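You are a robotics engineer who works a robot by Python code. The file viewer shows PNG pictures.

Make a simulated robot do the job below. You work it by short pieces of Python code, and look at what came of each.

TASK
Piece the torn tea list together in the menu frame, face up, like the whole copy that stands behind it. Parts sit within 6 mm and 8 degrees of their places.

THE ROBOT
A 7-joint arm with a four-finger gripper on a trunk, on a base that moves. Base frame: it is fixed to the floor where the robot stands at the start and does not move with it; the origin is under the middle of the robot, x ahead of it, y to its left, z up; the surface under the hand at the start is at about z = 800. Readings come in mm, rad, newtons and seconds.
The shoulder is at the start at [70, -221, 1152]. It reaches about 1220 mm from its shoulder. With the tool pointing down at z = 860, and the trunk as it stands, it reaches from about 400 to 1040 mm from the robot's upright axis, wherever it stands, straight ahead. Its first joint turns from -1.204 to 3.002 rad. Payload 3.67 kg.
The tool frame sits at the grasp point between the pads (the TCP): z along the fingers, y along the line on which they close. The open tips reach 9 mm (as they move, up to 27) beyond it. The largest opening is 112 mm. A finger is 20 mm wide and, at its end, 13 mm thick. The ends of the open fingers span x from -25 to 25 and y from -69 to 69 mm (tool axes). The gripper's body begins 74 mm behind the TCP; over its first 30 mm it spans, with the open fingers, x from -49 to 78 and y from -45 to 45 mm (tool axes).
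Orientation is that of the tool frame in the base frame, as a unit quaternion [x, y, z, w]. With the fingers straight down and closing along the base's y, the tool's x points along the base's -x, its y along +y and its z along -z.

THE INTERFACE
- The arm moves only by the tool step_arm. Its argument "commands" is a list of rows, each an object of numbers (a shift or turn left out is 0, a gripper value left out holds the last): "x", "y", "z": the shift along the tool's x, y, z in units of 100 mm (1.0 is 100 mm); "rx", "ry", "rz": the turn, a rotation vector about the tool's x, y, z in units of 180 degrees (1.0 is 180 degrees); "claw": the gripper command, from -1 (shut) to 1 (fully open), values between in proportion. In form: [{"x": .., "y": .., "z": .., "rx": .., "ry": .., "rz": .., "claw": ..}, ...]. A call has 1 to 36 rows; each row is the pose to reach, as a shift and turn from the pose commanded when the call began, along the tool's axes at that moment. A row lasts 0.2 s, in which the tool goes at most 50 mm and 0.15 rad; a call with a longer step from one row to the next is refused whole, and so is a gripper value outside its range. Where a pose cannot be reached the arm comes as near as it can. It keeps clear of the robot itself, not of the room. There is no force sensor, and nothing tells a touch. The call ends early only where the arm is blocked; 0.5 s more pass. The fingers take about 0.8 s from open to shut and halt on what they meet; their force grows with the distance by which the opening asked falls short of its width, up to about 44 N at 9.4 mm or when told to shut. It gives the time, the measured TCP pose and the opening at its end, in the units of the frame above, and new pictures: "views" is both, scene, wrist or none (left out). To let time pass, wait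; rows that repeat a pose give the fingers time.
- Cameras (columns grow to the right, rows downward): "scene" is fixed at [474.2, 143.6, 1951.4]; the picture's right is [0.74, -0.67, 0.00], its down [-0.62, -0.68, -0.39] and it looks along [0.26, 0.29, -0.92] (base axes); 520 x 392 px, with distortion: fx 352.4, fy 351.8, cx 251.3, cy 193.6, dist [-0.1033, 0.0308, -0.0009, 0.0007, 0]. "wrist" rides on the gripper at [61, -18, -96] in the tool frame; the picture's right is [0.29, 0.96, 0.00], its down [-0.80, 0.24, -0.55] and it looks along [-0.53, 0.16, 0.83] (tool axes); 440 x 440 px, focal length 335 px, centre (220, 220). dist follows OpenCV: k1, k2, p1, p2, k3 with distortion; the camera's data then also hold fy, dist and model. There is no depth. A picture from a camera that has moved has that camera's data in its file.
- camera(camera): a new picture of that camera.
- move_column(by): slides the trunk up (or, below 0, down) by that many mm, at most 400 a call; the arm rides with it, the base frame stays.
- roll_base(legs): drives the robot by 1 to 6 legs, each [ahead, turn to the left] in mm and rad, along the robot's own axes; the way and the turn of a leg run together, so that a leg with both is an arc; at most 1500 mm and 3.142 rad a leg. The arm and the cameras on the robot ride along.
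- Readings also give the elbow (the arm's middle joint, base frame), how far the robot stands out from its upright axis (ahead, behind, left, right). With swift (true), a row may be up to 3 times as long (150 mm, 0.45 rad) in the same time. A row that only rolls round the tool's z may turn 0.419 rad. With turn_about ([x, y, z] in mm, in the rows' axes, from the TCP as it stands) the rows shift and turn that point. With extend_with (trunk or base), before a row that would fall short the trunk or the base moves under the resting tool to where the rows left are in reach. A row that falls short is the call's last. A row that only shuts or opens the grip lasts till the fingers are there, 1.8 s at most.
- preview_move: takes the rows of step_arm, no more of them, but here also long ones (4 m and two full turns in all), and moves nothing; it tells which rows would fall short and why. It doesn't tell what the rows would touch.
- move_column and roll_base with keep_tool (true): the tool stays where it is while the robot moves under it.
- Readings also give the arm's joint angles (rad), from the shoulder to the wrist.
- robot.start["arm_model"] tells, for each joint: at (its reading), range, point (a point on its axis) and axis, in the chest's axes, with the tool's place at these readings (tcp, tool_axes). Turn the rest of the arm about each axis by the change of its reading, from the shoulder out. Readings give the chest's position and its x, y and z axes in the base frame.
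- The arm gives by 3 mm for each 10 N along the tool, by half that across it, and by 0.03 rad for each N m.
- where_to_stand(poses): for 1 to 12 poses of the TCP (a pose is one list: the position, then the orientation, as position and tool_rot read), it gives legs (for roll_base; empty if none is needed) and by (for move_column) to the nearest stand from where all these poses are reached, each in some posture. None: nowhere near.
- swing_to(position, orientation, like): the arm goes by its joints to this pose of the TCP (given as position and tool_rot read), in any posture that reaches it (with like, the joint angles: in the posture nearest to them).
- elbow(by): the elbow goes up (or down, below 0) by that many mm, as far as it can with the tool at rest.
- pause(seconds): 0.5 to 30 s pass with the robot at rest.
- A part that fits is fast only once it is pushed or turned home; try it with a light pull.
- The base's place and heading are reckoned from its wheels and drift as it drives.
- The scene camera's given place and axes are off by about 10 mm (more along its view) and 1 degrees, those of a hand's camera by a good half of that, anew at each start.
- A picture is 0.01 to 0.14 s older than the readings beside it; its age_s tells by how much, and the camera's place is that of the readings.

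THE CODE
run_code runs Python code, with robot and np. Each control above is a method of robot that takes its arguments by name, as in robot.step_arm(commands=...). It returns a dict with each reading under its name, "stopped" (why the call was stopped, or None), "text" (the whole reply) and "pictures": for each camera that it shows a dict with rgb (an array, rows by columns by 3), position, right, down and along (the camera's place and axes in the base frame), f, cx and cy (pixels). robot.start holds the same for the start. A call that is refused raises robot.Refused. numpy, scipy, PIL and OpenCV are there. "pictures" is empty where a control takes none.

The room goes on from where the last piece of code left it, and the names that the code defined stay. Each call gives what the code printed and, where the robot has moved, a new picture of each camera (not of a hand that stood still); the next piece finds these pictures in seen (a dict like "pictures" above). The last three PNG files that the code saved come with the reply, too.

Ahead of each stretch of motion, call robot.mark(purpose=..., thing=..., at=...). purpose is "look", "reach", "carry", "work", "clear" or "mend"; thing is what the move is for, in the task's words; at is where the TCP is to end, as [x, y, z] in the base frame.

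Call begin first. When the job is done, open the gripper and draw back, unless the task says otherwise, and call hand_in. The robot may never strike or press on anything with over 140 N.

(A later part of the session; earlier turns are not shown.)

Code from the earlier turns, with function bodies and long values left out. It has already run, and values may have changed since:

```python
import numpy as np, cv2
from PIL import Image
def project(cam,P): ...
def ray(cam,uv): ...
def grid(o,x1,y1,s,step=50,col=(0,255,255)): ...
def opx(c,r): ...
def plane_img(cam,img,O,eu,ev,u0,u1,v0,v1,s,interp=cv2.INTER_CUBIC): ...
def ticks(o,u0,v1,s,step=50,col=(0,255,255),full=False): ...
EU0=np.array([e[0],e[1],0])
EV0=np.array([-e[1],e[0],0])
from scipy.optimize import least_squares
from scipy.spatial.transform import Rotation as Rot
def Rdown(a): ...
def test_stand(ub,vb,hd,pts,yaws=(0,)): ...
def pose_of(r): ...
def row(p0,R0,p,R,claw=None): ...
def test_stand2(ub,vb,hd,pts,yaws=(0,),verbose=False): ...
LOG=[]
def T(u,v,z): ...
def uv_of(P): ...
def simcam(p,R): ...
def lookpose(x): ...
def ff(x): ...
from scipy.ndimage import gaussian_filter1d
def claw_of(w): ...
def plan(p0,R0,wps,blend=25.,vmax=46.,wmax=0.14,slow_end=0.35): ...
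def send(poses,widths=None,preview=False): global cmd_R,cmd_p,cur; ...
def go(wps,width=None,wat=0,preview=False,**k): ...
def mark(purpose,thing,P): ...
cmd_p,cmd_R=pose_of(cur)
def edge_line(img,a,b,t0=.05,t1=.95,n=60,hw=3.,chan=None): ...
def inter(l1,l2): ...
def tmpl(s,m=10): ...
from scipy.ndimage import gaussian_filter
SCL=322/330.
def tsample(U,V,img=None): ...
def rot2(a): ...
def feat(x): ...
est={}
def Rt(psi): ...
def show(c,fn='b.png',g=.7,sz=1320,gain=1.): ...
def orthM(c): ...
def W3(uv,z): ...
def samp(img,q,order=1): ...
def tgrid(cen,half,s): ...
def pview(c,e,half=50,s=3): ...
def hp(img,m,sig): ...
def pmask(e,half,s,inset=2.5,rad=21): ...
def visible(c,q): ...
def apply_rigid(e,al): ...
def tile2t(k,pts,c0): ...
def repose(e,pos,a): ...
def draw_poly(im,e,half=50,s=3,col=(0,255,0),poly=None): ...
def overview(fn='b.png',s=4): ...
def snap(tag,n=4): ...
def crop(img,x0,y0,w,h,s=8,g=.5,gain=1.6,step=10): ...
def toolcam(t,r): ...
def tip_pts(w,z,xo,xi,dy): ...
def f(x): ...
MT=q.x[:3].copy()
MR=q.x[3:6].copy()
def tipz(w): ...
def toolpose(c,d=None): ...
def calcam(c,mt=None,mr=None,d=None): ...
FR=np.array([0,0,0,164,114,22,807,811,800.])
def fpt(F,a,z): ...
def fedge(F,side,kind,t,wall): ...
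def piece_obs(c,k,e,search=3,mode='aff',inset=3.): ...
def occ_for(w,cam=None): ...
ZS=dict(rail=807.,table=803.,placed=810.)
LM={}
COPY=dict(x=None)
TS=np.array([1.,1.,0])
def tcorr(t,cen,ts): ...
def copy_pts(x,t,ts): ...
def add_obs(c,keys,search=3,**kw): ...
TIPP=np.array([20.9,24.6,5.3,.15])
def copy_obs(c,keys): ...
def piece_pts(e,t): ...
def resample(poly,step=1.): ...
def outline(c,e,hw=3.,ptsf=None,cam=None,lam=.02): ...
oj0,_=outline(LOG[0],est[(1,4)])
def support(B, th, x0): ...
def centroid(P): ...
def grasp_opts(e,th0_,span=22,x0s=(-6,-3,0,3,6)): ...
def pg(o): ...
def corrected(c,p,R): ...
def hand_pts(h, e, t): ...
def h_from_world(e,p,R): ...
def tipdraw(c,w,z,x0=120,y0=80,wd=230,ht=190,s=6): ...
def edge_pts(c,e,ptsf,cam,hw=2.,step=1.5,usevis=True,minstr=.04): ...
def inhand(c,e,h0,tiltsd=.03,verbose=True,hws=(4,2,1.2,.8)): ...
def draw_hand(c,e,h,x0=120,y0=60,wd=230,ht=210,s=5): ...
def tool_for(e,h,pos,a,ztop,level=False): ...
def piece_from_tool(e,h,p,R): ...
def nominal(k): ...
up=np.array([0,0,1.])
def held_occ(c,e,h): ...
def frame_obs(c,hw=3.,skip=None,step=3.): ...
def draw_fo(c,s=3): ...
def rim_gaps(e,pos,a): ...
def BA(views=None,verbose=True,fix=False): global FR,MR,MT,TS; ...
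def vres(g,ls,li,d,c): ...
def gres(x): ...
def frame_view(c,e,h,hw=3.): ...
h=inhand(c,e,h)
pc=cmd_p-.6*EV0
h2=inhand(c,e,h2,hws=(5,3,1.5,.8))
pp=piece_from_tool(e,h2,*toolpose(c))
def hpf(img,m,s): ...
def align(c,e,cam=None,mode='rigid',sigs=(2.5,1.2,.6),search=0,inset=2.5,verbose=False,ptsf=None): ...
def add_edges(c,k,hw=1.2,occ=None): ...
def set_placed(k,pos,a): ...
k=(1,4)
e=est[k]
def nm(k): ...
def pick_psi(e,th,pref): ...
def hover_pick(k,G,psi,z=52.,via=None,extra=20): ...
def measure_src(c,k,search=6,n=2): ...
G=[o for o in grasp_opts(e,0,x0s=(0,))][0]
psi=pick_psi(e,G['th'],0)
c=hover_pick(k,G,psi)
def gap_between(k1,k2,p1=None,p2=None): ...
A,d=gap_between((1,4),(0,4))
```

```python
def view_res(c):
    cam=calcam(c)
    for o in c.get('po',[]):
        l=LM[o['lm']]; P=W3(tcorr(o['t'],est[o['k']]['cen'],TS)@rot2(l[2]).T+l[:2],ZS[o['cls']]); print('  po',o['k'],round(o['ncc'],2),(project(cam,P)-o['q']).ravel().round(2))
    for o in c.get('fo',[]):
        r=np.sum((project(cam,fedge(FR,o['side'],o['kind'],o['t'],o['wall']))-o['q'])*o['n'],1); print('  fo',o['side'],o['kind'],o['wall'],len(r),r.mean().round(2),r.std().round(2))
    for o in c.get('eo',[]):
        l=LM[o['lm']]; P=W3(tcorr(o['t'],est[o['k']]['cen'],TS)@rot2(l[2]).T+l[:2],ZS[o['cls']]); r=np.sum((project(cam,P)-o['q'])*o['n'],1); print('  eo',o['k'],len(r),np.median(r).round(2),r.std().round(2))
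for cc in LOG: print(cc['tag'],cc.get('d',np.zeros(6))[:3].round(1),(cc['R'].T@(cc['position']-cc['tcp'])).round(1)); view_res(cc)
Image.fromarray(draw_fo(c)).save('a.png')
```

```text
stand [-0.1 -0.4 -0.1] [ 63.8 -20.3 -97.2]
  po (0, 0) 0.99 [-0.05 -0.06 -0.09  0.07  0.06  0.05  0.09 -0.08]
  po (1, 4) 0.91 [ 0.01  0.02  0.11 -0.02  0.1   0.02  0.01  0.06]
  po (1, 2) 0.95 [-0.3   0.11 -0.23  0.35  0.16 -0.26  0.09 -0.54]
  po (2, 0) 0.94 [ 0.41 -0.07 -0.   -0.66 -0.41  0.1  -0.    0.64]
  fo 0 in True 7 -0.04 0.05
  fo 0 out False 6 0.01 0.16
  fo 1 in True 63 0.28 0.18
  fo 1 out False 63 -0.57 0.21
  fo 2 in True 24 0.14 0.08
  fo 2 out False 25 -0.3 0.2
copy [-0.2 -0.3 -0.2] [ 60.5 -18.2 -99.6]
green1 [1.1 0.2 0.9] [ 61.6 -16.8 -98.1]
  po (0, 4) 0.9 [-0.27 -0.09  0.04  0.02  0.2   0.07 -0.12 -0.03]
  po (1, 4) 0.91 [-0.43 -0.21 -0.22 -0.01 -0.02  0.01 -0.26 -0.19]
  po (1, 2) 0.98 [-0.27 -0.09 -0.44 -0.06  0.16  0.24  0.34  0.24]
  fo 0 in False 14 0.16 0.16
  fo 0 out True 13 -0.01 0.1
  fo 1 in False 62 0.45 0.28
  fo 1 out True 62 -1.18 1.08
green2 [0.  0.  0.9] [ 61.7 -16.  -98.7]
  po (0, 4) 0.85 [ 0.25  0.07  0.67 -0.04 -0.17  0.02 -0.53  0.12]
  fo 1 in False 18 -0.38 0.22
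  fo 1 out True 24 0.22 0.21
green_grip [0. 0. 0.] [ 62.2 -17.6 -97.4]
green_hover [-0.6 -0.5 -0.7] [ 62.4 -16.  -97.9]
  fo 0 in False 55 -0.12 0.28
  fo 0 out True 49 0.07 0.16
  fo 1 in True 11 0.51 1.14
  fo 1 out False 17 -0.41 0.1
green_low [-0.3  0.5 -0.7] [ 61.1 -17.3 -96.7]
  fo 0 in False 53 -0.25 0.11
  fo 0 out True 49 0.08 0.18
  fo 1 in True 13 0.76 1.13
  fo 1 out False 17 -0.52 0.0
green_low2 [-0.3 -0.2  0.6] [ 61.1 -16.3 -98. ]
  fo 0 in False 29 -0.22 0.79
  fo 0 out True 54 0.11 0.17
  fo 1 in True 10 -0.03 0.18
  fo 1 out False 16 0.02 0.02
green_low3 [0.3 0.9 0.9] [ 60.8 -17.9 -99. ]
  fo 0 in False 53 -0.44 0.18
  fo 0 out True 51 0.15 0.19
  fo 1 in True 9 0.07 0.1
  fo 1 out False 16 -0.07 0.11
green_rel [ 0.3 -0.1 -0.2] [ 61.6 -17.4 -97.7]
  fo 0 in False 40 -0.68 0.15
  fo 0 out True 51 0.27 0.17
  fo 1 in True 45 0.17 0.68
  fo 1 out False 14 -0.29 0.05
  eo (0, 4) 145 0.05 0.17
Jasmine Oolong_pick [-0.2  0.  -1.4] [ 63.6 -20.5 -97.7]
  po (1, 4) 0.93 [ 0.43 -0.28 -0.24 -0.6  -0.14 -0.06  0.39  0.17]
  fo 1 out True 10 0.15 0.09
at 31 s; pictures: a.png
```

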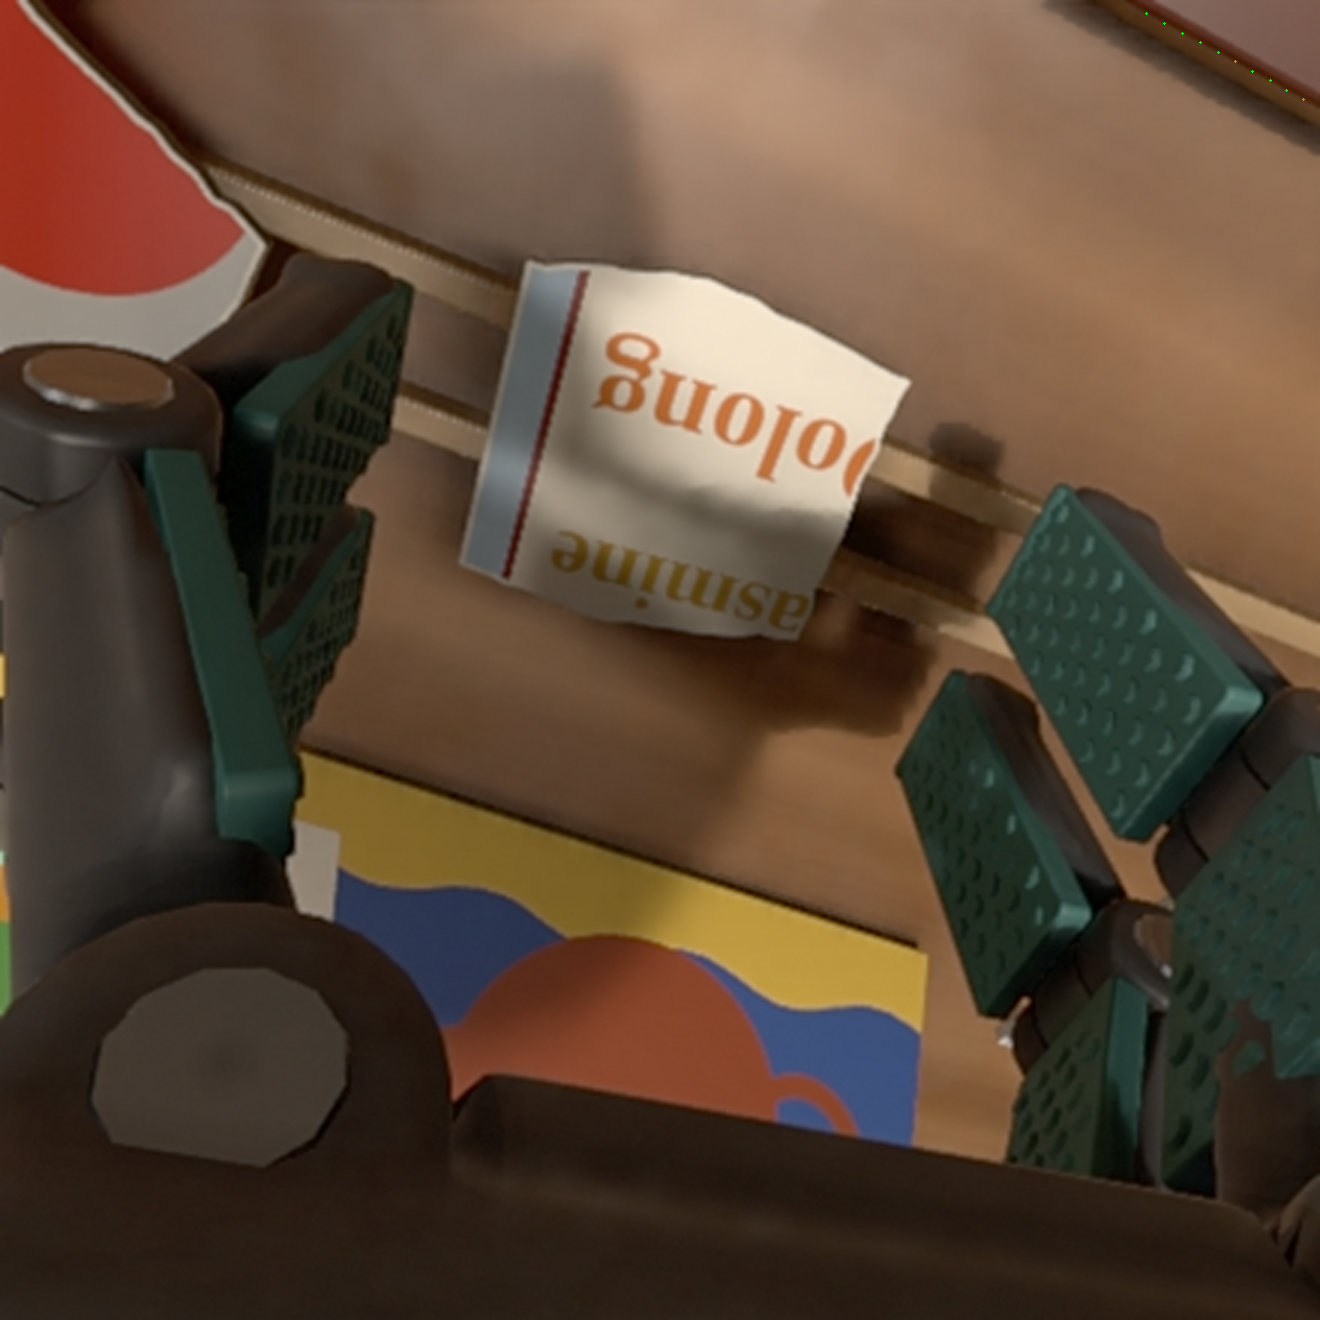

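```python
B3=np.stack([EU0,EV0,up])
for cc in LOG:
    cam=calcam(cc); p,R=toolpose(cc); M=np.stack([cam['right'],cam['down'],cam['along']],1)
    print('%-20s'%cc['tag'],'fit-camread tool',(R.T@(cam['position']-cc['position'])).round(1),'world',(B3@(cam['position']-cc['position'])).round(1),Rot.from_matrix(orthM(cc).T@M).as_rotvec().round(4),
      'fit-tcp',(B3@(p-cc['tcp'])).round(1),'fit-cmd',(B3@(p-cc['cmd_p'])).round(1) if 'cmd_p' in cc else '',(B3@Rot.from_matrix(R@cc['cmd_R'].T).as_rotvec()).round(4) if 'cmd_p' in cc else '')
```

```text
stand                fit-camread tool [-3.5 -3.4 -1.1] world [3.5 3.4 1.1] [-0.0021  0.0082 -0.0077] fit-tcp [ 0.4 -0.2 -0.1] fit-cmd  
copy                 fit-camread tool [-0.2 -5.5  1.3] world [ 5.3 -1.  -1.7] [-0.0051  0.0122 -0.0074] fit-tcp [ 0.3 -0.3 -0.2] fit-cmd  
green1               fit-camread tool [-1.7 -7.9 -1.1] world [0.5 8.1 1.1] [-0.0062  0.0112 -0.0077] fit-tcp [0.1 1.1 0.9] fit-cmd [ 0.1 -0.9  0.7] [-0.0009  0.0074  0.0003]
green2               fit-camread tool [-1.6 -7.4 -0.6] world [-5.1  5.6  0.6] [-0.0045  0.0096 -0.006 ] fit-tcp [-0.   0.1  0.9] fit-cmd [-0.1  0.4  1.1] [ 0.0026  0.0038 -0.0024]
green_grip           fit-camread tool [-2.1 -5.8 -1. ] world [-5.   3.6  1. ] [-0.0019  0.0091 -0.0061] fit-tcp [0. 0. 0.] fit-cmd [-0.2 -1.   2.3] [ 0.0033  0.0003 -0.003 ]
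green_hover          fit-camread tool [-1.9 -6.6  0.3] world [-2.1  6.5 -0.3] [-0.0045  0.0079 -0.0049] fit-tcp [ 0.4 -0.6 -0.7] fit-cmd [-1.6 -0.2  0.3] [-0.0019 -0.0013  0.0017]
green_low            fit-camread tool [-1.6 -6.  -1. ] world [-1.7  5.9  1. ] [-0.0022  0.0115 -0.007 ] fit-tcp [-0.5 -0.2 -0.7] fit-cmd [-2.5 -0.9  4.7] [0.0063 0.0028 0.0036]
green_low2           fit-camread tool [-0.9 -6.9 -1. ] world [-1.1  6.8  1.1] [-0.003   0.0076 -0.0079] fit-tcp [ 0.2 -0.3  0.6] fit-cmd [-0.2 -0.4  0.7] [0.0036 0.0027 0.0016]
green_low3           fit-camread tool [-1.5 -5.9 -0.3] world [-1.7  5.9  0.4] [-0.0027  0.0083 -0.0068] fit-tcp [-0.8  0.4  0.9] fit-cmd [-0.2  0.2  1.1] [0.0041 0.0027 0.0012]
green_rel            fit-camread tool [-1.5 -6.3 -0.5] world [-1.7  6.3  0.6] [-0.003   0.0087 -0.0059] fit-tcp [ 0.2  0.2 -0.2] fit-cmd [-0.2 -0.4 -0.4] [0.0037 0.0019 0.0022]
Jasmine Oolong_pick  fit-camread tool [-3.2 -2.7  0.7] world [ 2.4  3.4 -0.8] [-0.0057  0.0088 -0.0051] fit-tcp [-0.1 -0.2 -1.4] fit-cmd [-0.5 -0.2 -0.8] [-0.0028  0.0022 -0.0052]
at 31 s; pictures: none, as the robot has not moved
```

```python
from scipy.spatial import cKDTree
def world_poly(k,pos=None,a=None,step=.5):
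    e=est[k]; pos=e['pos'] if pos is None else pos; a=e['a'] if a is None else a
    B=resample(e['poly'],step); 
    if np.sum(B[:,0]*np.roll(B[:,1],-1)-B[:,1]*np.roll(B[:,0],-1))<0: B=B[::-1]
    return tcorr(B,e['cen'],TS)@rot2(a).T+pos
def normals(B):
    Bs=gaussian_filter1d(B,3,axis=0,mode='wrap'); tg=np.roll(Bs,-1,0)-np.roll(Bs,1,0); tg/=np.linalg.norm(tg,axis=1)[:,None]; return np.c_[tg[:,1],-tg[:,0]]
def placed_nb(k,diag=False):
    return [j for j,e in est.items() if e['cls']=='placed' and j!=k and (abs(j[0]-k[0])+abs(j[1]-k[1])==1 or (diag and abs(j[0]-k[0])==1 and abs(j[1]-k[1])==1))]
def rim_sides(k): return [s for s,t in enumerate((k[1]==4,k[0]==0,k[1]==0,k[0]==3)) if t]
def gaps(k,pos,a,full=False):
    A=world_poly(k,pos,a); NA=normals(A); out={}
    for j in placed_nb(k,True):
        B=world_poly(j); N=normals(B); d,i=cKDTree(B).query(A); sg=np.sum((A-B[i])*N[i],1); m=d<5
        if abs(j[0]-k[0])+abs(j[1]-k[1])==1: m&=np.sum(NA*N[i],1)<-.9
        if m.any(): out[j]=(np.where(m)[0],B[i[m]],N[i[m]],np.where(abs(sg[m])>.7*d[m],sg[m],np.sign(sg[m])*d[m]))
    for s in rim_sides(k):
        n=-rot2(FR[2])@np.array([(1,0),(0,1),(-1,0),(0,-1)][s],float); b=FR[:2]-n*(FR[3] if s%2==0 else FR[4]); sg=(A-b)@n; m=(sg<sg.min()+3)&(NA@n<-.97)
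        out['rim%d'%s]=(np.where(m)[0],np.tile(b,(m.sum(),1)),np.tile(n,(m.sum(),1)),sg[m])
    if full: return out
    return {j:(round(float(np.percentile(v[3],3)),2),round(float(np.median(v[3])),2)) for j,v in out.items()}
def nominal(k):
    cen=est[k]['cen']; d=tcorr(cen,np.zeros(2),TS)+np.array([(k[1]-2)*.3,(1.5-k[0])*.3])
    return FR[:2]+rot2(FR[2])@d,FR[2]
def target(k,gs=1.15,grim=1.4):
    pn,an=nominal(k); x=np.r_[pn,an]
    for it in range(3):
        g=gaps(k,x[:2],x[2],True); g={j:v for j,v in g.items() if isinstance(j,str) or abs(j[0]-k[0])+abs(j[1]-k[1])==1}
        def f(x):
            A=world_poly(k,x[:2],x[2]); r=[(x[:2]-pn)/.8,[(x[2]-an)/.012]]
            for j,(ii,B,N,_) in g.items():
                d=np.sum((A[ii]-B)*N,1)-(grim if isinstance(j,str) else gs); r.append(np.where(d<0,1.3*d,d)/(.35*np.sqrt(len(ii))))
            return np.concatenate(r)
        x=least_squares(f,x,x_scale=[1,1,.02]).x
    return x[:2],x[2]
def best_grasp(e,th,x0s=(0,),near=None):
    o=grasp_opts(e,th,x0s=x0s); ref=np.radians(th) if near is None else near
    return min(o,key=lambda g:abs(g['th']-ref)*10-min(g['depth'],1.5))
ZTOUCH=dict(rail=831.6,table=825.2)
def grip(k,c,G,psi,dz=0.,squeeze=3.):
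    global H
    e=est[k]; psi=pick_psi(e,G['th'],psi); P=piece_pts(e,G['g']); R=Rt(psi); tp,tR=toolpose(c)
    pc=P+.6*(c['cmd_p']-tp); pc[2]=ZTOUCH[e['cls']]+tipz(G['W'])-24.7+dz; Rc=R@tR.T@c['cmd_R']
    poses=plan(cmd_p,cmd_R,[(pc,Rc)],vmax=25); ws=[None]*len(poses); ws[0]=G['W']+10
    send(poses+[(pc,Rc)]*2,ws+[None,G['W']-squeeze])
    c2=snap(e['name']+'_grip',4); c2['occ']=occ_for(c2['width']); P[2]=e['z']+22.6
    H=inhand(c2,e,h_from_world(e,P,R)); return c2
G=best_grasp(e,0); pg(G)
c2=grip(k,c,G,psi)
Image.fromarray(draw_hand(c2,e,H)).save('a.png')
tp=target(k); print(tp,nominal(k),gaps(k,*tp))
```

```text
th 1.0 x0 0 W 60.7 depth 2.27 [130.2  28.9] [0.  0.4 0.  0.4] [-22.   6. -18.  24.]
t 32.6 n 6 uvz [-47.1 220.2 833.1] err [0.7 1.3 2. ] rot err [ 0.0048 -0.0043  0.0059] w 60.0 stopped None
in hand [ 1.39  1.39 22.77] yaw -89.46 tilt [ 0.11 -0.08] n 104 res 0.17 y span -30.21 30.53 tip 24.58
(array([128.41182763,  31.9312951 ]), np.float64(-0.003527104445885382)) (array([128.39436981,  32.53160739]), np.float64(-0.0003650007406842766)) {(0, 4): (0.76, 1.11), 'rim0': (1.36, 1.43)}
at 33 s; pictures: scene, wrist, a.png
```

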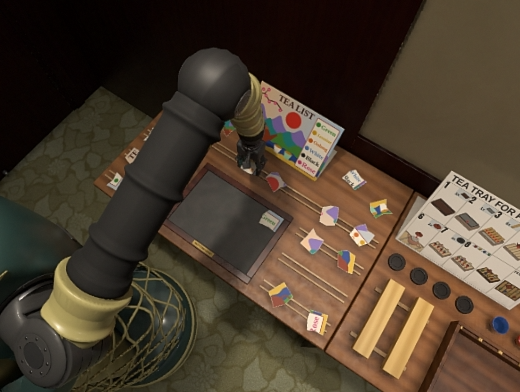

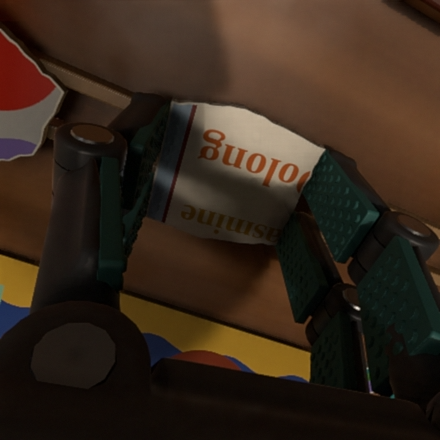

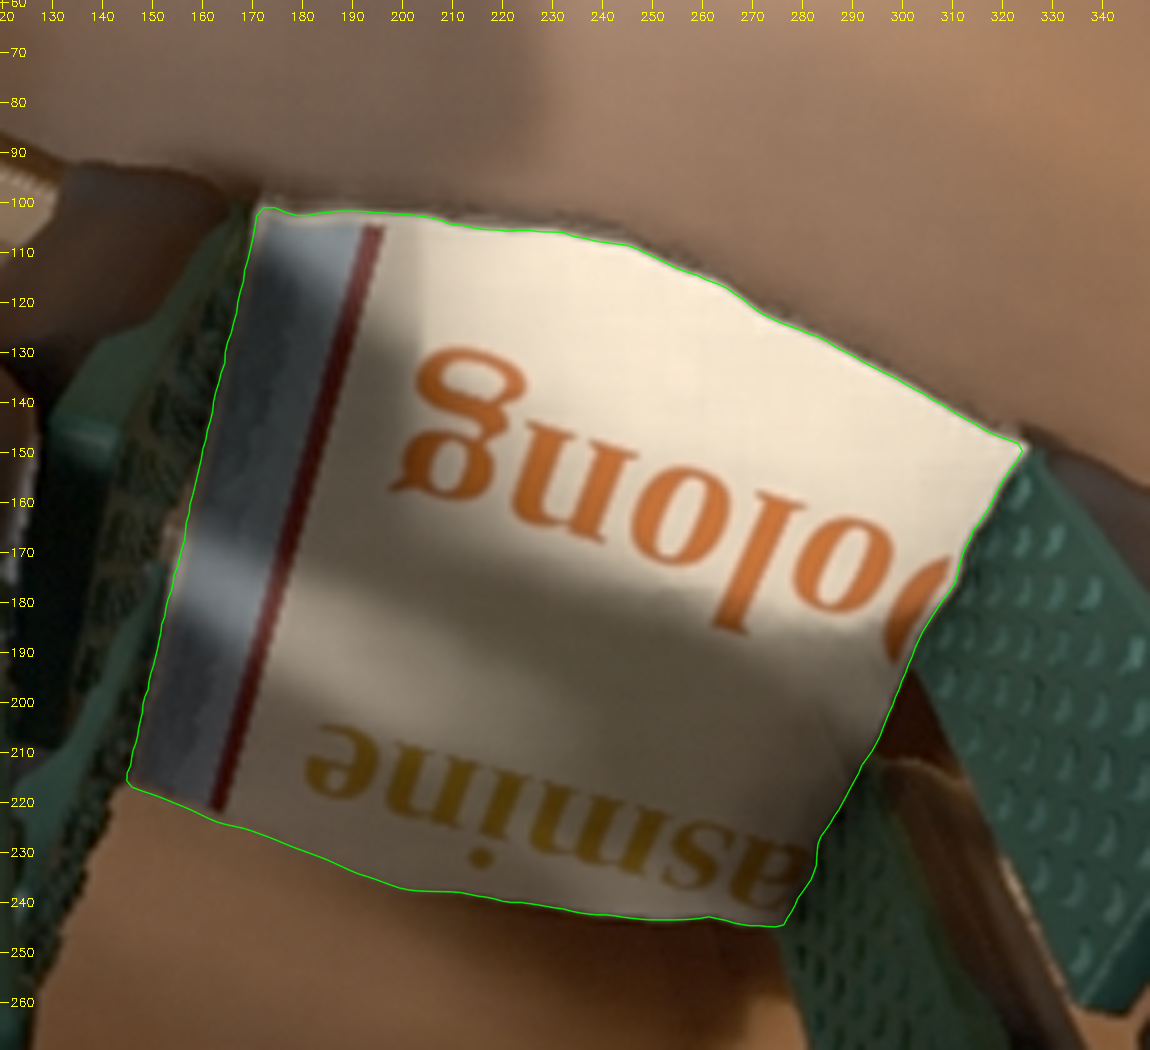

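```python
def locate(c,occ,hws=(2.5,1.3,.8),rad=150,excl=()):
    c['occ']=occ; cu=uv_of(c['tcp'])[:2]
    ks=[j for j,e in est.items() if e['cls']=='placed' and np.linalg.norm(e['pos']-cu)<rad and j not in excl]
    for it,hw in enumerate(hws):
        c['eo']=[]
        for j in ks: add_edges(c,j,hw=hw)
        c['fo']=frame_obs(c,hw=(5,3,2.2)[min(it,2)],step=2.,skip=None)
        solve_view(c)
def solve_view(c):
    g=np.r_[MT,MR,FR,ZS['rail'],ZS['table'],ZS['placed'],TS,COPY['x'],TIPP]; lms=sorted({o['lm'] for o in c.get('po',[])+c.get('eo',[])}); li={l:i for i,l in enumerate(lms)}; ls=np.array([LM[l] for l in lms])
    d=c.get('d',np.zeros(6)).copy()
    for it in range(8):
        r=vres(g,ls,li,d,c); J=np.stack([(vres(g,ls,li,d+1e-5*v,c)-r)/1e-5 for v in np.eye(6)],1); w=1/(1+(r/(2 if it<3 else .7))**2); w[:6]=1
        Hh=J.T@(J*w[:,None]); d-=np.linalg.solve(Hh,J.T@(r*w))
    c['d']=d; c['sd']=np.sqrt(np.diag(np.linalg.inv(Hh)))
def draw_view(c,k=None,pos=None,a=None,s=3,box=(0,0,440,400)):
    im=draw_fo(c,s); cam=calcam(c)
    for o in c.get('eo',[]):
        for p in o['q']: cv2.circle(im,tuple(int(x) for x in (p+.5)*s),1,(0,255,255),-1)
    return im[box[1]*s:box[3]*s,box[0]*s:box[2]*s]
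def held_state(c,k):
    global H
    e=est[k]; c['occ']=occ_for(c['width']); H=inhand(c,e,H,hws=(2.5,1.2,.8)); locate(c,held_occ(c,e,H))
    pos,a,z=piece_from_tool(e,H,*toolpose(c)); tp=target(k)
    print('d',c['d'][:3].round(1),'sd',c['sd'][:3].round(2),'off target',(pos-tp[0]).round(2),round(np.degrees(a-tp[1]),2),'height',round(z-ZS['placed'],2),gaps(k,pos,a))
    return pos,a,z
def on_rim(k,G):
    along_u=abs(np.cos(G['th']))>.7; s=rim_sides(k)
    return any(x in s for x in ((0,2) if along_u else (1,3)))
def carry(k,G,via=None,hover=3.):
    e=est[k]; pos,a=target(k); hz=(5.2 if on_rim(k,G) else 4.3)
    Pf,Rf=tool_for(e,H,pos,a,ZS['placed']+hz); mark('carry',nm(k),Pf)
    A=cmd_p.copy(); A[2]=866; Bq=Pf.copy(); Bq[2]=866
    go([(A,cmd_R)]+(via or [])+[(Bq,Rf),(Pf+up*hover,Rf)],blend=18,vmax=42,slow_end=.25)
    c=snap(e['name']+'_hover',6); held_state(c,k); return c
def settle(k,G,c,bias=(0,0),dz=0.):
    e=est[k]; pos,a=target(k); hz=(5.2 if on_rim(k,G) else 4.3)+dz
    Pf,Rf=tool_for(e,H,pos+bias,a,ZS['placed']+hz); pc,Rc=corrected(c,Pf,Rf)
    # trim the heading only; leave the lean as commanded
    dy=Rot.from_matrix(Rc@cmd_R.T).as_rotvec()[2]; Rc=Rot.from_euler('z',dy).as_matrix()@cmd_R
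    print('step',(B3@(pc-cmd_p)).round(2),round(np.degrees(dy),2)); send([(pc,Rc)])
    c=snap(e['name']+'_low',6); held_state(c,k); return c
def release(k,c,shift=(0,0)):
    e=est[k]; w=c['width']; pos,a,z=piece_from_tool(e,H,*toolpose(c)); mark('clear',nm(k),cmd_p+up*26)
    if np.any(shift): p=cmd_p+shift[0]*EU0+shift[1]*EV0; send([(p,cmd_R)]*3,[None,None,w+10])
    else: send([(cmd_p,cmd_R)],[w+10])
    c2=snap(e['name']+'_rel',6); c2['occ']=occ_for(c2['width']); h2=H.copy(); h2[2]+=z-ZS['placed']; h2=inhand(c2,e,h2,hws=(2.,1.2,.8))
    locate(c2,held_occ(c2,e,h2)); p2,a2,z2=piece_from_tool(e,h2,*toolpose(c2)); tp=target(k)
    print('in-hand shift',(h2[:3]-H[:3]).round(2),round(np.degrees(h2[3]-H[3]),2),'| off target',(p2-tp[0]).round(2),round(np.degrees(a2-tp[1]),2),'height',round(z2-ZS['placed'],2))
    set_placed(k,p2,a2); add_edges(c2,k,hw=1.,occ=occ_for(c2['width'])); c2['h']=h2
    return c2
c3=carry(k,G)
Image.fromarray(draw_view(c3)).save('a.png')
```

```text
t 35.1 n 10 uvz [131.   32.5 847.9] err [-0.6 -1.4  2.8] rot err [-0.0018 -0.0022 -0.0002] w 60.0 stopped None
in hand [ 1.52  1.33 21.98] yaw -89.17 tilt [ 1.09 -0.61] n 66 res 0.05 y span -30.38 30.38 tip 24.58
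d [ 0.6  0.2 -1.4] sd [0.27 0.1  0.23] off target [ 1.32 -0.33] -0.29 height 10.37 {(0, 4): (0.93, 1.5), 'rim0': (-0.02, 0.11)}
at 35 s; pictures: scene, wrist, a.png
```

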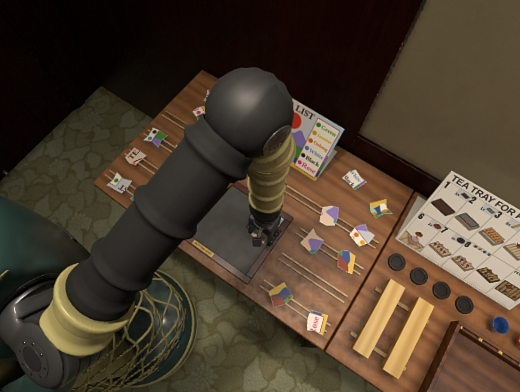

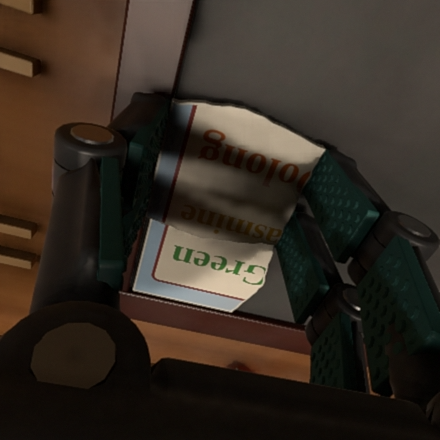

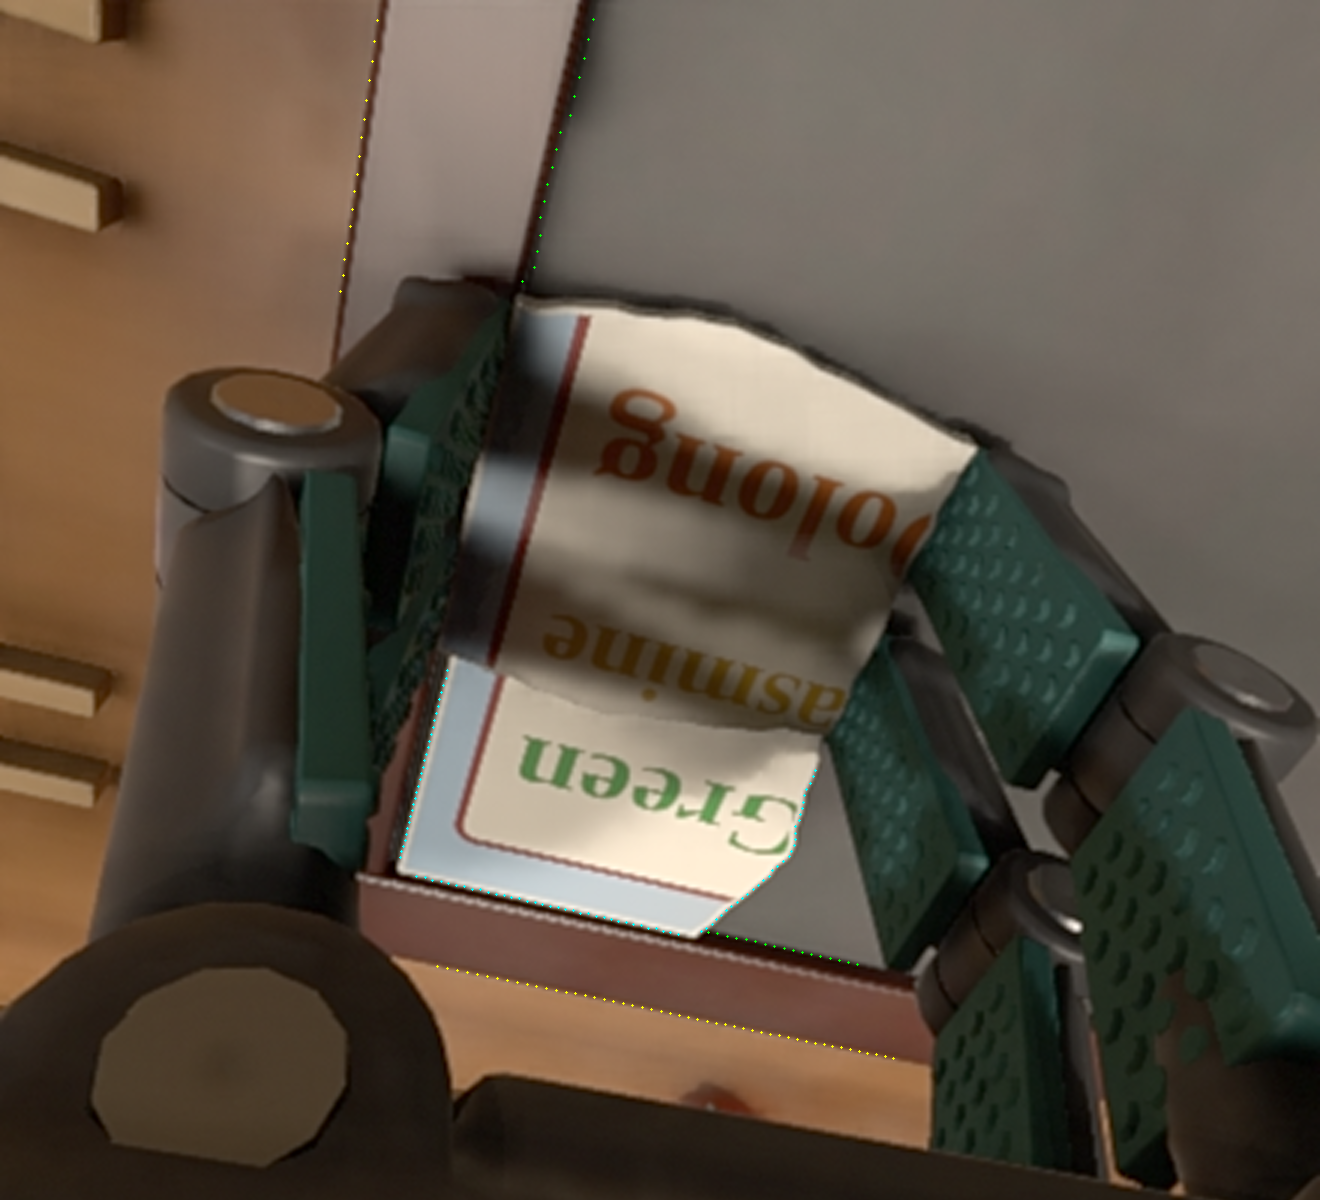

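```python
def track(c,e,h0,verbose=True):
    """small changes of the held scrap: outline edges plus the print, with a prior on the last fit"""
    tc=toolcam(MT,MR); h=h0.copy(); cc=dict(c); cc['occ']=cv2.dilate(occ_for(c['width']),np.ones((9,9),np.uint8))
    for hw in(1.5,.8):
        t,q,n=edge_pts(cc,e,lambda t:hand_pts(h,e,t),tc,hw=hw)
        s=least_squares(lambda x:np.r_[np.sum((project(tc,hand_pts(x,e,t))-q)*n,1)/.4,(x-h0)/[.2,.2,.04,.004,.0007,.0007]],h,loss='cauchy',f_scale=1.5); h=s.x
    if verbose: print('held: change',(h-h0)[:3].round(2),np.degrees(h-h0)[3:].round(2),'n',len(t),'res',round(np.median(abs(s.fun[:-6]))*.4,2))
    return h
def held_state(c,k):
    global H
    e=est[k]; H=track(c,e,H); locate(c,held_occ(c,e,H))
    pos,a,z=piece_from_tool(e,H,*toolpose(c)); tp=target(k)
    print('d',c['d'][:3].round(1),'sd',c['sd'][:3].round(2),'off target',(pos-tp[0]).round(2),round(np.degrees(a-tp[1]),2),'height',round(z-ZS['placed'],2),gaps(k,pos,a))
    return pos,a,z
H=inhand(c2,e,H); held_state(c3,k); BA(verbose=2); H=inhand(c2,e,H); held_state(c3,k)
c4=settle(k,G,c3)
Image.fromarray(draw_view(c4)).save('a.png')
```

```text
in hand [ 1.4   1.39 22.74] yaw -89.41 tilt [ 0.17 -0.07] n 107 res 0.16 y span -30.23 30.52 tip 24.58
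held: change [-0.01  0.01 -0.01] [ 0.03 -0.    0.  ] n 64 res 0.05
d [ 0.6  0.2 -1.4] sd [0.28 0.1  0.23] off target [ 1.25 -0.21] -0.06 height 9.62 {(0, 4): (0.74, 1.38), 'rim0': (0.1, 0.17)}
mount [ 59.95 -23.37 -98.22] [-0.0041  0.0103 -0.006 ] frame [  0.048   4.461  -0.001 160.936 112.952  21.596 810.532 814.498 800.945]
{'rail': 811.1, 'table': 804.26, 'placed': 814.32} TS [0.991  0.9888 0.0002] tip [21.   24.64  5.35  0.22]
  Jasmine Oolong_pick [-0.2  0.1 -1.4] [ 0.0002 -0.001  -0.0017] 0.68
  Jasmine Oolong_hover [ 0.5  0.2 -1.2] [-0.0001 -0.0007  0.0012] 0.4
in hand [ 1.25  1.45 23.04] yaw -89.46 tilt [ 0.11 -0.13] n 105 res 0.17 y span -30.16 30.62 tip 24.58
held: change [-0.01  0.03 -0.01] [ 0.09 -0.    0.01] n 66 res 0.18
d [ 0.4  0.3 -1.1] sd [0.27 0.1  0.23] off target [ 1.26 -0.06] -0.1 height 9.43 {(0, 4): (0.64, 1.2), 'rim0': (0.06, 0.14)}
step [-1.19  0.11 -4.24] 0.1
t 35.6 n 1 uvz [129.   32.9 842.5] err [-0.4 -0.5  1.6] rot err [-0.002  -0.0002 -0.0043] w 60.0 stopped None
held: change [-0.   -0.01 -0.01] [-0.08 -0.    0.  ] n 71 res 0.18
d [ 0.3  0.  -0.9] sd [0.25 0.11 0.21] off target [-0.58  0.23] -0.1 height 4.23 {(0, 4): (0.7, 0.83), 'rim0': (1.9, 1.98)}
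at 36 s; pictures: scene, wrist, a.png
```

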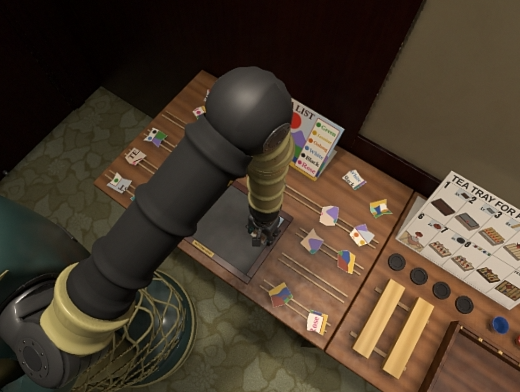

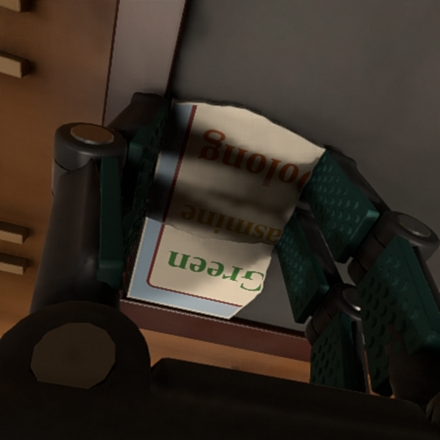

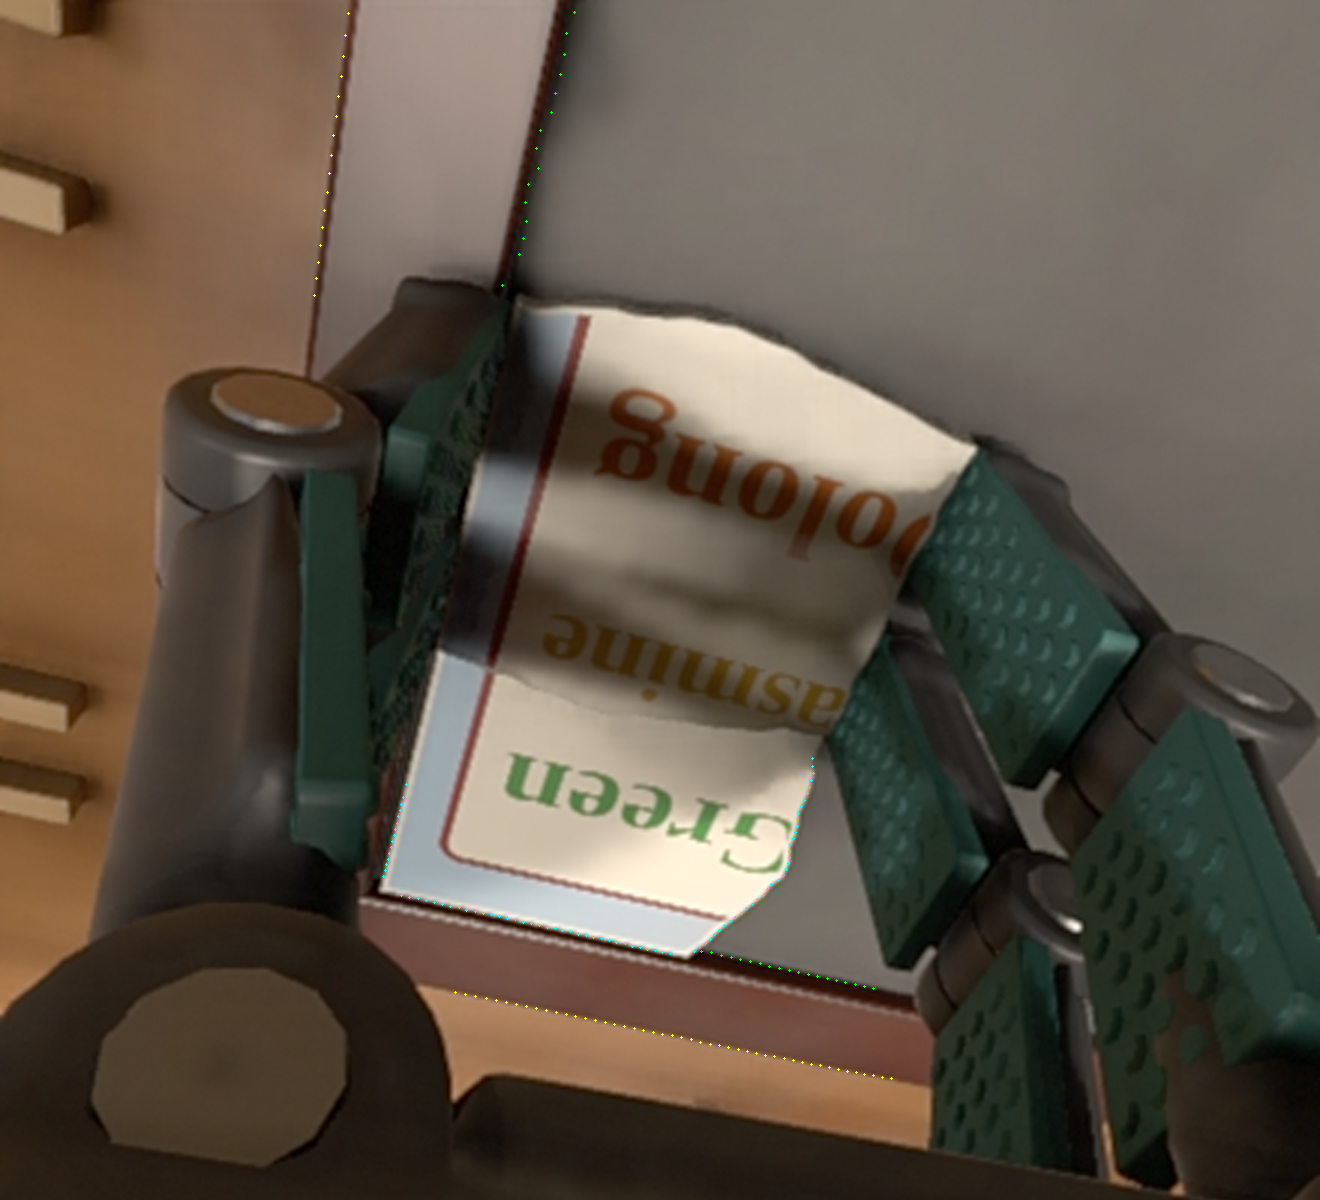

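```python
c5=release(k,c4,shift=(.35,-.5)); BA(verbose=2); print(gaps(k,e['pos'],e['a']))
Image.fromarray(draw_view(c5)).save('a.png')
```

```text
t 36.5 n 3 uvz [130.2  32.4 842.4] err [-0.3 -1.3  1.5] rot err [-0.002  -0.0002 -0.0043] w 69.5 stopped None
in hand [ 1.15  1.77 26.86] yaw -89.18 tilt [ 0.28 -0.36] n 137 res 0.16 y span -29.97 30.84 tip 22.94
in-hand shift [-0.09  0.3   3.83] 0.26 | off target [ 0.19 -0.31] -0.36 height -0.03
mount [ 59.66 -23.32 -98.07] [-0.0028  0.0107 -0.0059] frame [ -0.061   4.441  -0.001 160.839 112.862  21.716 810.64  814.312 800.863]
{'rail': 810.87, 'table': 804.18, 'placed': 814.3} TS [0.9905 0.9893 0.0001] tip [20.96 24.57  5.33  0.11]
  Jasmine Oolong_low [ 0.2 -0.  -0.8] [-0.0005 -0.0007  0.0015] 0.46
  Jasmine Oolong_rel [ 0.   0.1 -1. ] [-0.0007  0.0012  0.0006] 0.32
{(0, 4): (1.0, 1.31), 'rim0': (0.93, 1.03)}
at 37 s; pictures: scene, wrist, a.png
```

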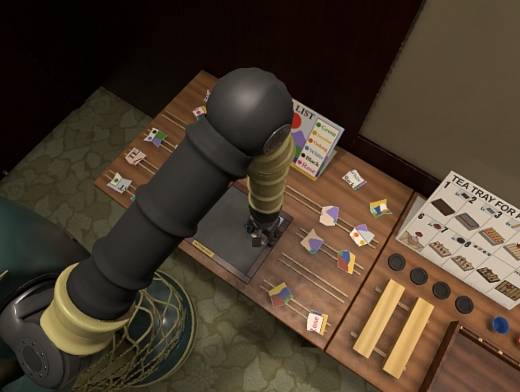

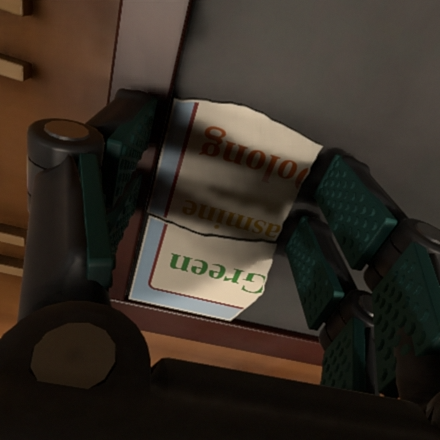

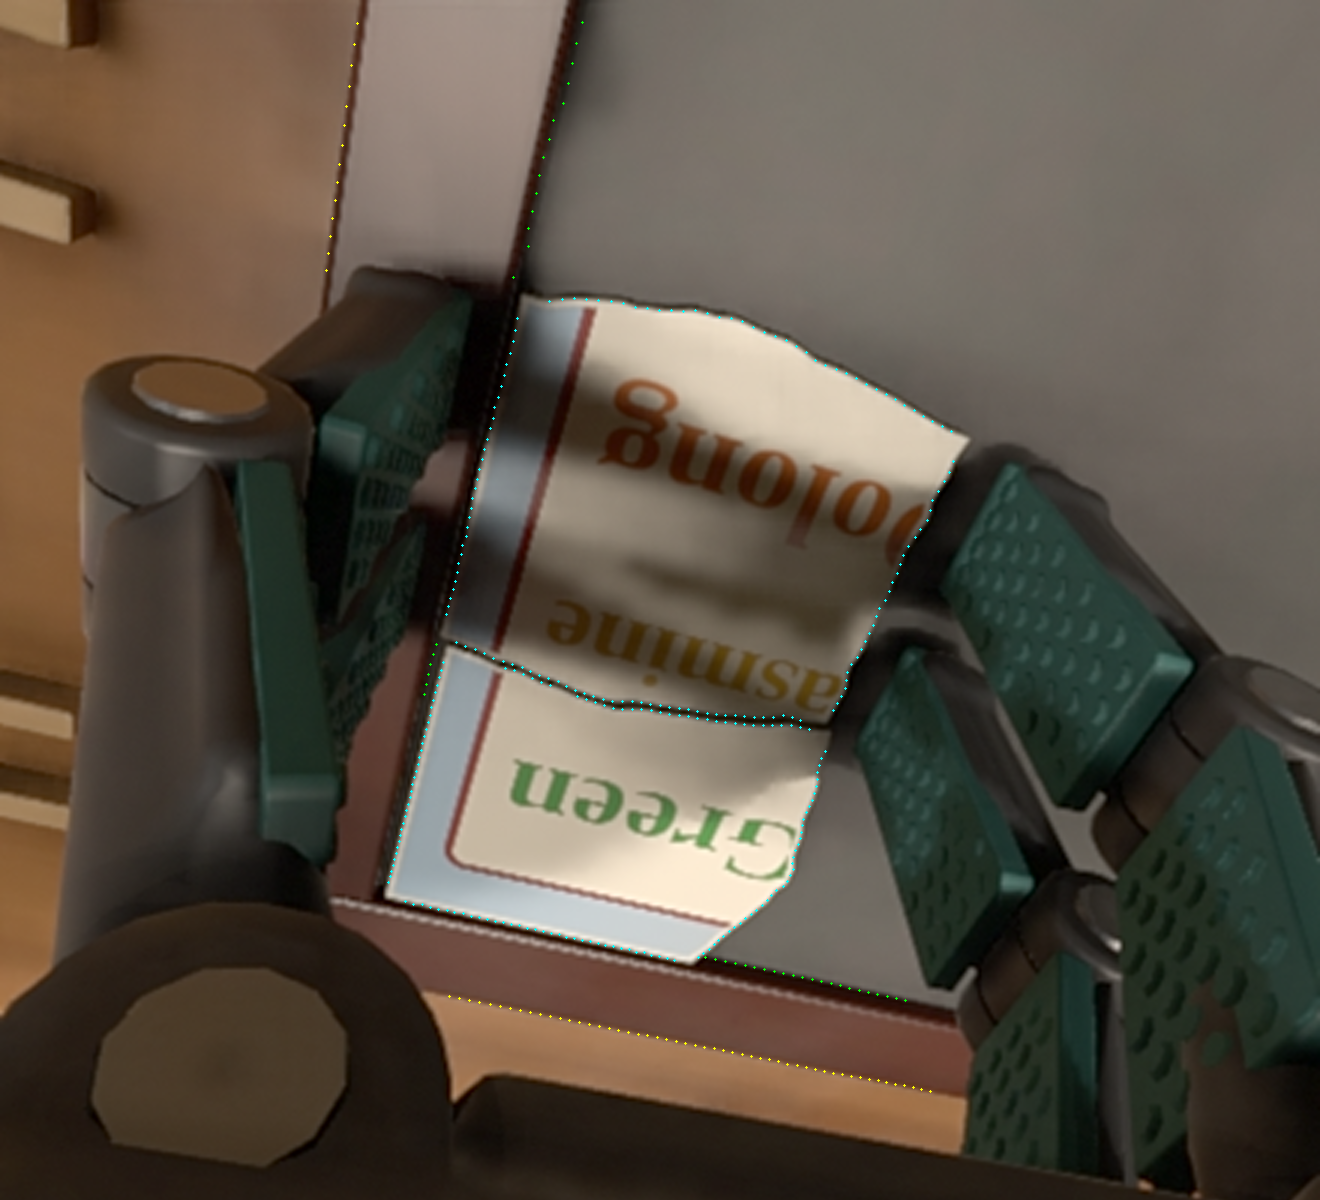

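```python
order=[(0,3),(0,2),(0,1),(0,0),(1,3),(1,2),(1,1),(1,0),(2,4),(2,3),(2,2),(2,1),(2,0),(3,4),(3,3),(3,2),(3,1),(3,0)]
for k_ in order:
    e_=est[k_]; print(k_,e_['name'],e_['pos'].round(),'a',round(np.degrees(e_['a'])))
    for th in(0,90):
        o=grasp_opts(e_,th,span=16,x0s=(-4,0,4)); o.sort(key=lambda g:-min(g['depth'],2)+.05*abs(g['x0'])+.3*np.sort(g['gaps'])[2])
        if o: print('    ',end=''); pg(o[0])
```

```text
(0, 3) ST [-400. -113.] a -173
    th -2.0 x0 0 W 74.1 depth 2.27 [62.2 86.3] [0.  0.1 0.8 0. ] [-24.  25.  -6.   6.]
    th 89.5 x0 0 W 58.0 depth 3.71 [62.1 85.7] [0.3 0.  0.2 0. ] [ -6.  24. -25.  24.]
(0, 2) A LIS [-361.  396.] a -154
    th -0.5 x0 0 W 69.0 depth 2.27 [-3.  84.3] [0.  0.7 0.  0.7] [-24.  24. -25.   6.]
    th 91.0 x0 0 W 64.5 depth 2.77 [-3.5 84. ] [0.  0.5 0.  0.9] [-24.   6. -24.  24.]
(0, 1) TE [-427.    2.] a 90
    th 0.5 x0 4 W 61.6 depth 1.85 [-65.7  80. ] [0.1 0.  0.  0.3] [-6. 24. -6.  6.]
    th 86.5 x0 -4 W 60.5 depth 0.78 [-67.9  84.8] [1.8 0.  0.5 0. ] [ -5.  24. -21.  24.]
(0, 0) blossom [-286.  114.] a -69
    th -1.0 x0 0 W 69.5 depth 3.35 [-125.5   84.9] [0.  0.2 0.  0.5] [-25.  25. -24.   6.]
    th 90.0 x0 0 W 57.0 depth 3.21 [-126.4   84.6] [0.  0.  0.4 0. ] [-25.   5. -24.  24.]
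(1, 3) yellow/orange dots [411. 215.] a -110
    th 0.0 x0 -4 W 72.1 depth 2.91 [61.3 33.7] [0.5 0.  0.1 0. ] [ -6.   6. -23.  24.]
    th 77.5 x0 0 W 67.3 depth 0.94 [63.1 29.5] [0.  0.  0.9 0. ] [-9.  5. -6.  8.]
(1, 2) sun [ 58. 216.] a 148
    th 4.5 x0 4 W 68.5 depth 1.52 [ 2.3 24.9] [0.  2.2 0.3 0. ] [ -6.   6. -25.  25.]
    th 94.0 x0 0 W 51.2 depth 2.16 [ 1.3 28. ] [0.  1.1 0.  0.4] [-25.   6. -24.  25.]
(1, 1) mountain 2 [285. 214.] a 117
    th 8.5 x0 0 W 73.7 depth 0.39 [-64.1  26.6] [2.1 0.  0.  0. ] [-5.  9. -6. 17.]
    th 82.5 x0 0 W 57.5 depth 2.06 [-63.4  27.7] [0.  0.  0.2 0. ] [-6.  6. -6.  6.]
(1, 0) mountain 1 [287. 100.] a 82
    th -5.0 x0 4 W 67.2 depth 1.46 [-128.6   23.7] [0.  0.4 0.  1.8] [-24.  19. -24.   6.]
    th 91.0 x0 0 W 59.8 depth 1.53 [-128.6   26.6] [0.  0.  0.  1.1] [-5.  6. -5.  6.]
(2, 4) White Black [293. 392.] a -21
    th 0.0 x0 0 W 64.9 depth 1.73 [128.  -29.8] [0.  0.  0.  0.4] [-24.   6.  -6.   5.]
    th 88.0 x0 -4 W 60.0 depth 0.07 [123.9 -31.8] [0. 0. 0. 6.] [-24.  25. -24.   6.]
(2, 3) blue/black dots [-419.  110.] a -171
    th -2.0 x0 -4 W 70.6 depth 4.18 [ 64.2 -26.3] [0.2 0.  0.  0.1] [-25.  25. -25.  24.]
    th 88.5 x0 0 W 61.9 depth 2.50 [ 64.6 -29.6] [0.  0.  0.4 0. ] [-24.  24.  -6.   6.]
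(2, 2) teal hills [-243.  403.] a -7
    th 103.5 x0 0 W 62.7 depth 1.38 [ -2.2 -28.2] [0.3 0.  0.  0. ] [-5.  8. -6. 20.]
(2, 1) teapot lid [-285. -110.] a 76
    th 3.5 x0 -4 W 68.9 depth 0.50 [-61.1 -22.5] [0.  8.4 0.  0.3] [-17.   6.  -6.   6.]
    th 81.5 x0 -4 W 64.5 depth 0.77 [-70.4 -31. ] [0.  0.2 0.  8.7] [-25.  24. -16.   6.]
(2, 0) teapot handle [-222.  309.] a -16
    th 7.0 x0 4 W 68.0 depth 0.34 [-128.7  -32.8] [0.2 0.  3.  0. ] [-25.  25.  -6.  22.]
    th 91.0 x0 -4 W 59.2 depth 0.65 [-131.   -27.4] [3.6 0.  0.1 0. ] [-25.  24. -25.  25.]
(3, 4) Rose [ 435. -114.] a 107
    th 0.0 x0 0 W 63.7 depth 3.10 [130.6 -83.8] [0.  0.  0.  0.9] [-25.   6. -24.  25.]
    th 90.0 x0 4 W 60.1 depth 1.91 [136.4 -83.1] [0. 0. 0. 0.] [-6.  6. -6. 25.]
(3, 3) rose dot [-339.  296.] a 158
    th -1.0 x0 0 W 79.0 depth 2.37 [ 65.8 -86.5] [0.  0.8 0.1 0. ] [ -6.   6. -25.  24.]
    th 86.5 x0 4 W 56.0 depth 0.61 [ 69.3 -87.4] [0.  0.  0.  1.8] [-25.  25. -24.   5.]
(3, 2) cups [421. 342.] a -131
    th -1.0 x0 0 W 74.4 depth 2.49 [ -0.6 -85.5] [0.  2.5 0.1 0. ] [ -6.   5. -25.  24.]
    th 91.5 x0 -4 W 57.3 depth 2.81 [ -4.4 -85.1] [0.  0.  0.8 0. ] [-24.  25.  -6.  24.]
(3, 1) teapot foot right [409. 111.] a 112
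    th 91.0 x0 0 W 57.3 depth 1.33 [-67.6 -85.6] [1.2 0.  0.5 0. ] [-5. 24. -6. 24.]
(3, 0) teapot foot left [ 293. -106.] a -117
    th -16.0 x0 0 W 65.8 depth 1.04 [-132.7  -83.4] [0.  0.2 0.  5.7] [-25.  21. -14.   6.]
    th 90.0 x0 0 W 57.9 depth 1.69 [-130.4  -83.5] [1.3 0.  0.  0. ] [-6.  6. -6. 23.]
at 37 s; pictures: none, as the robot has not moved
```

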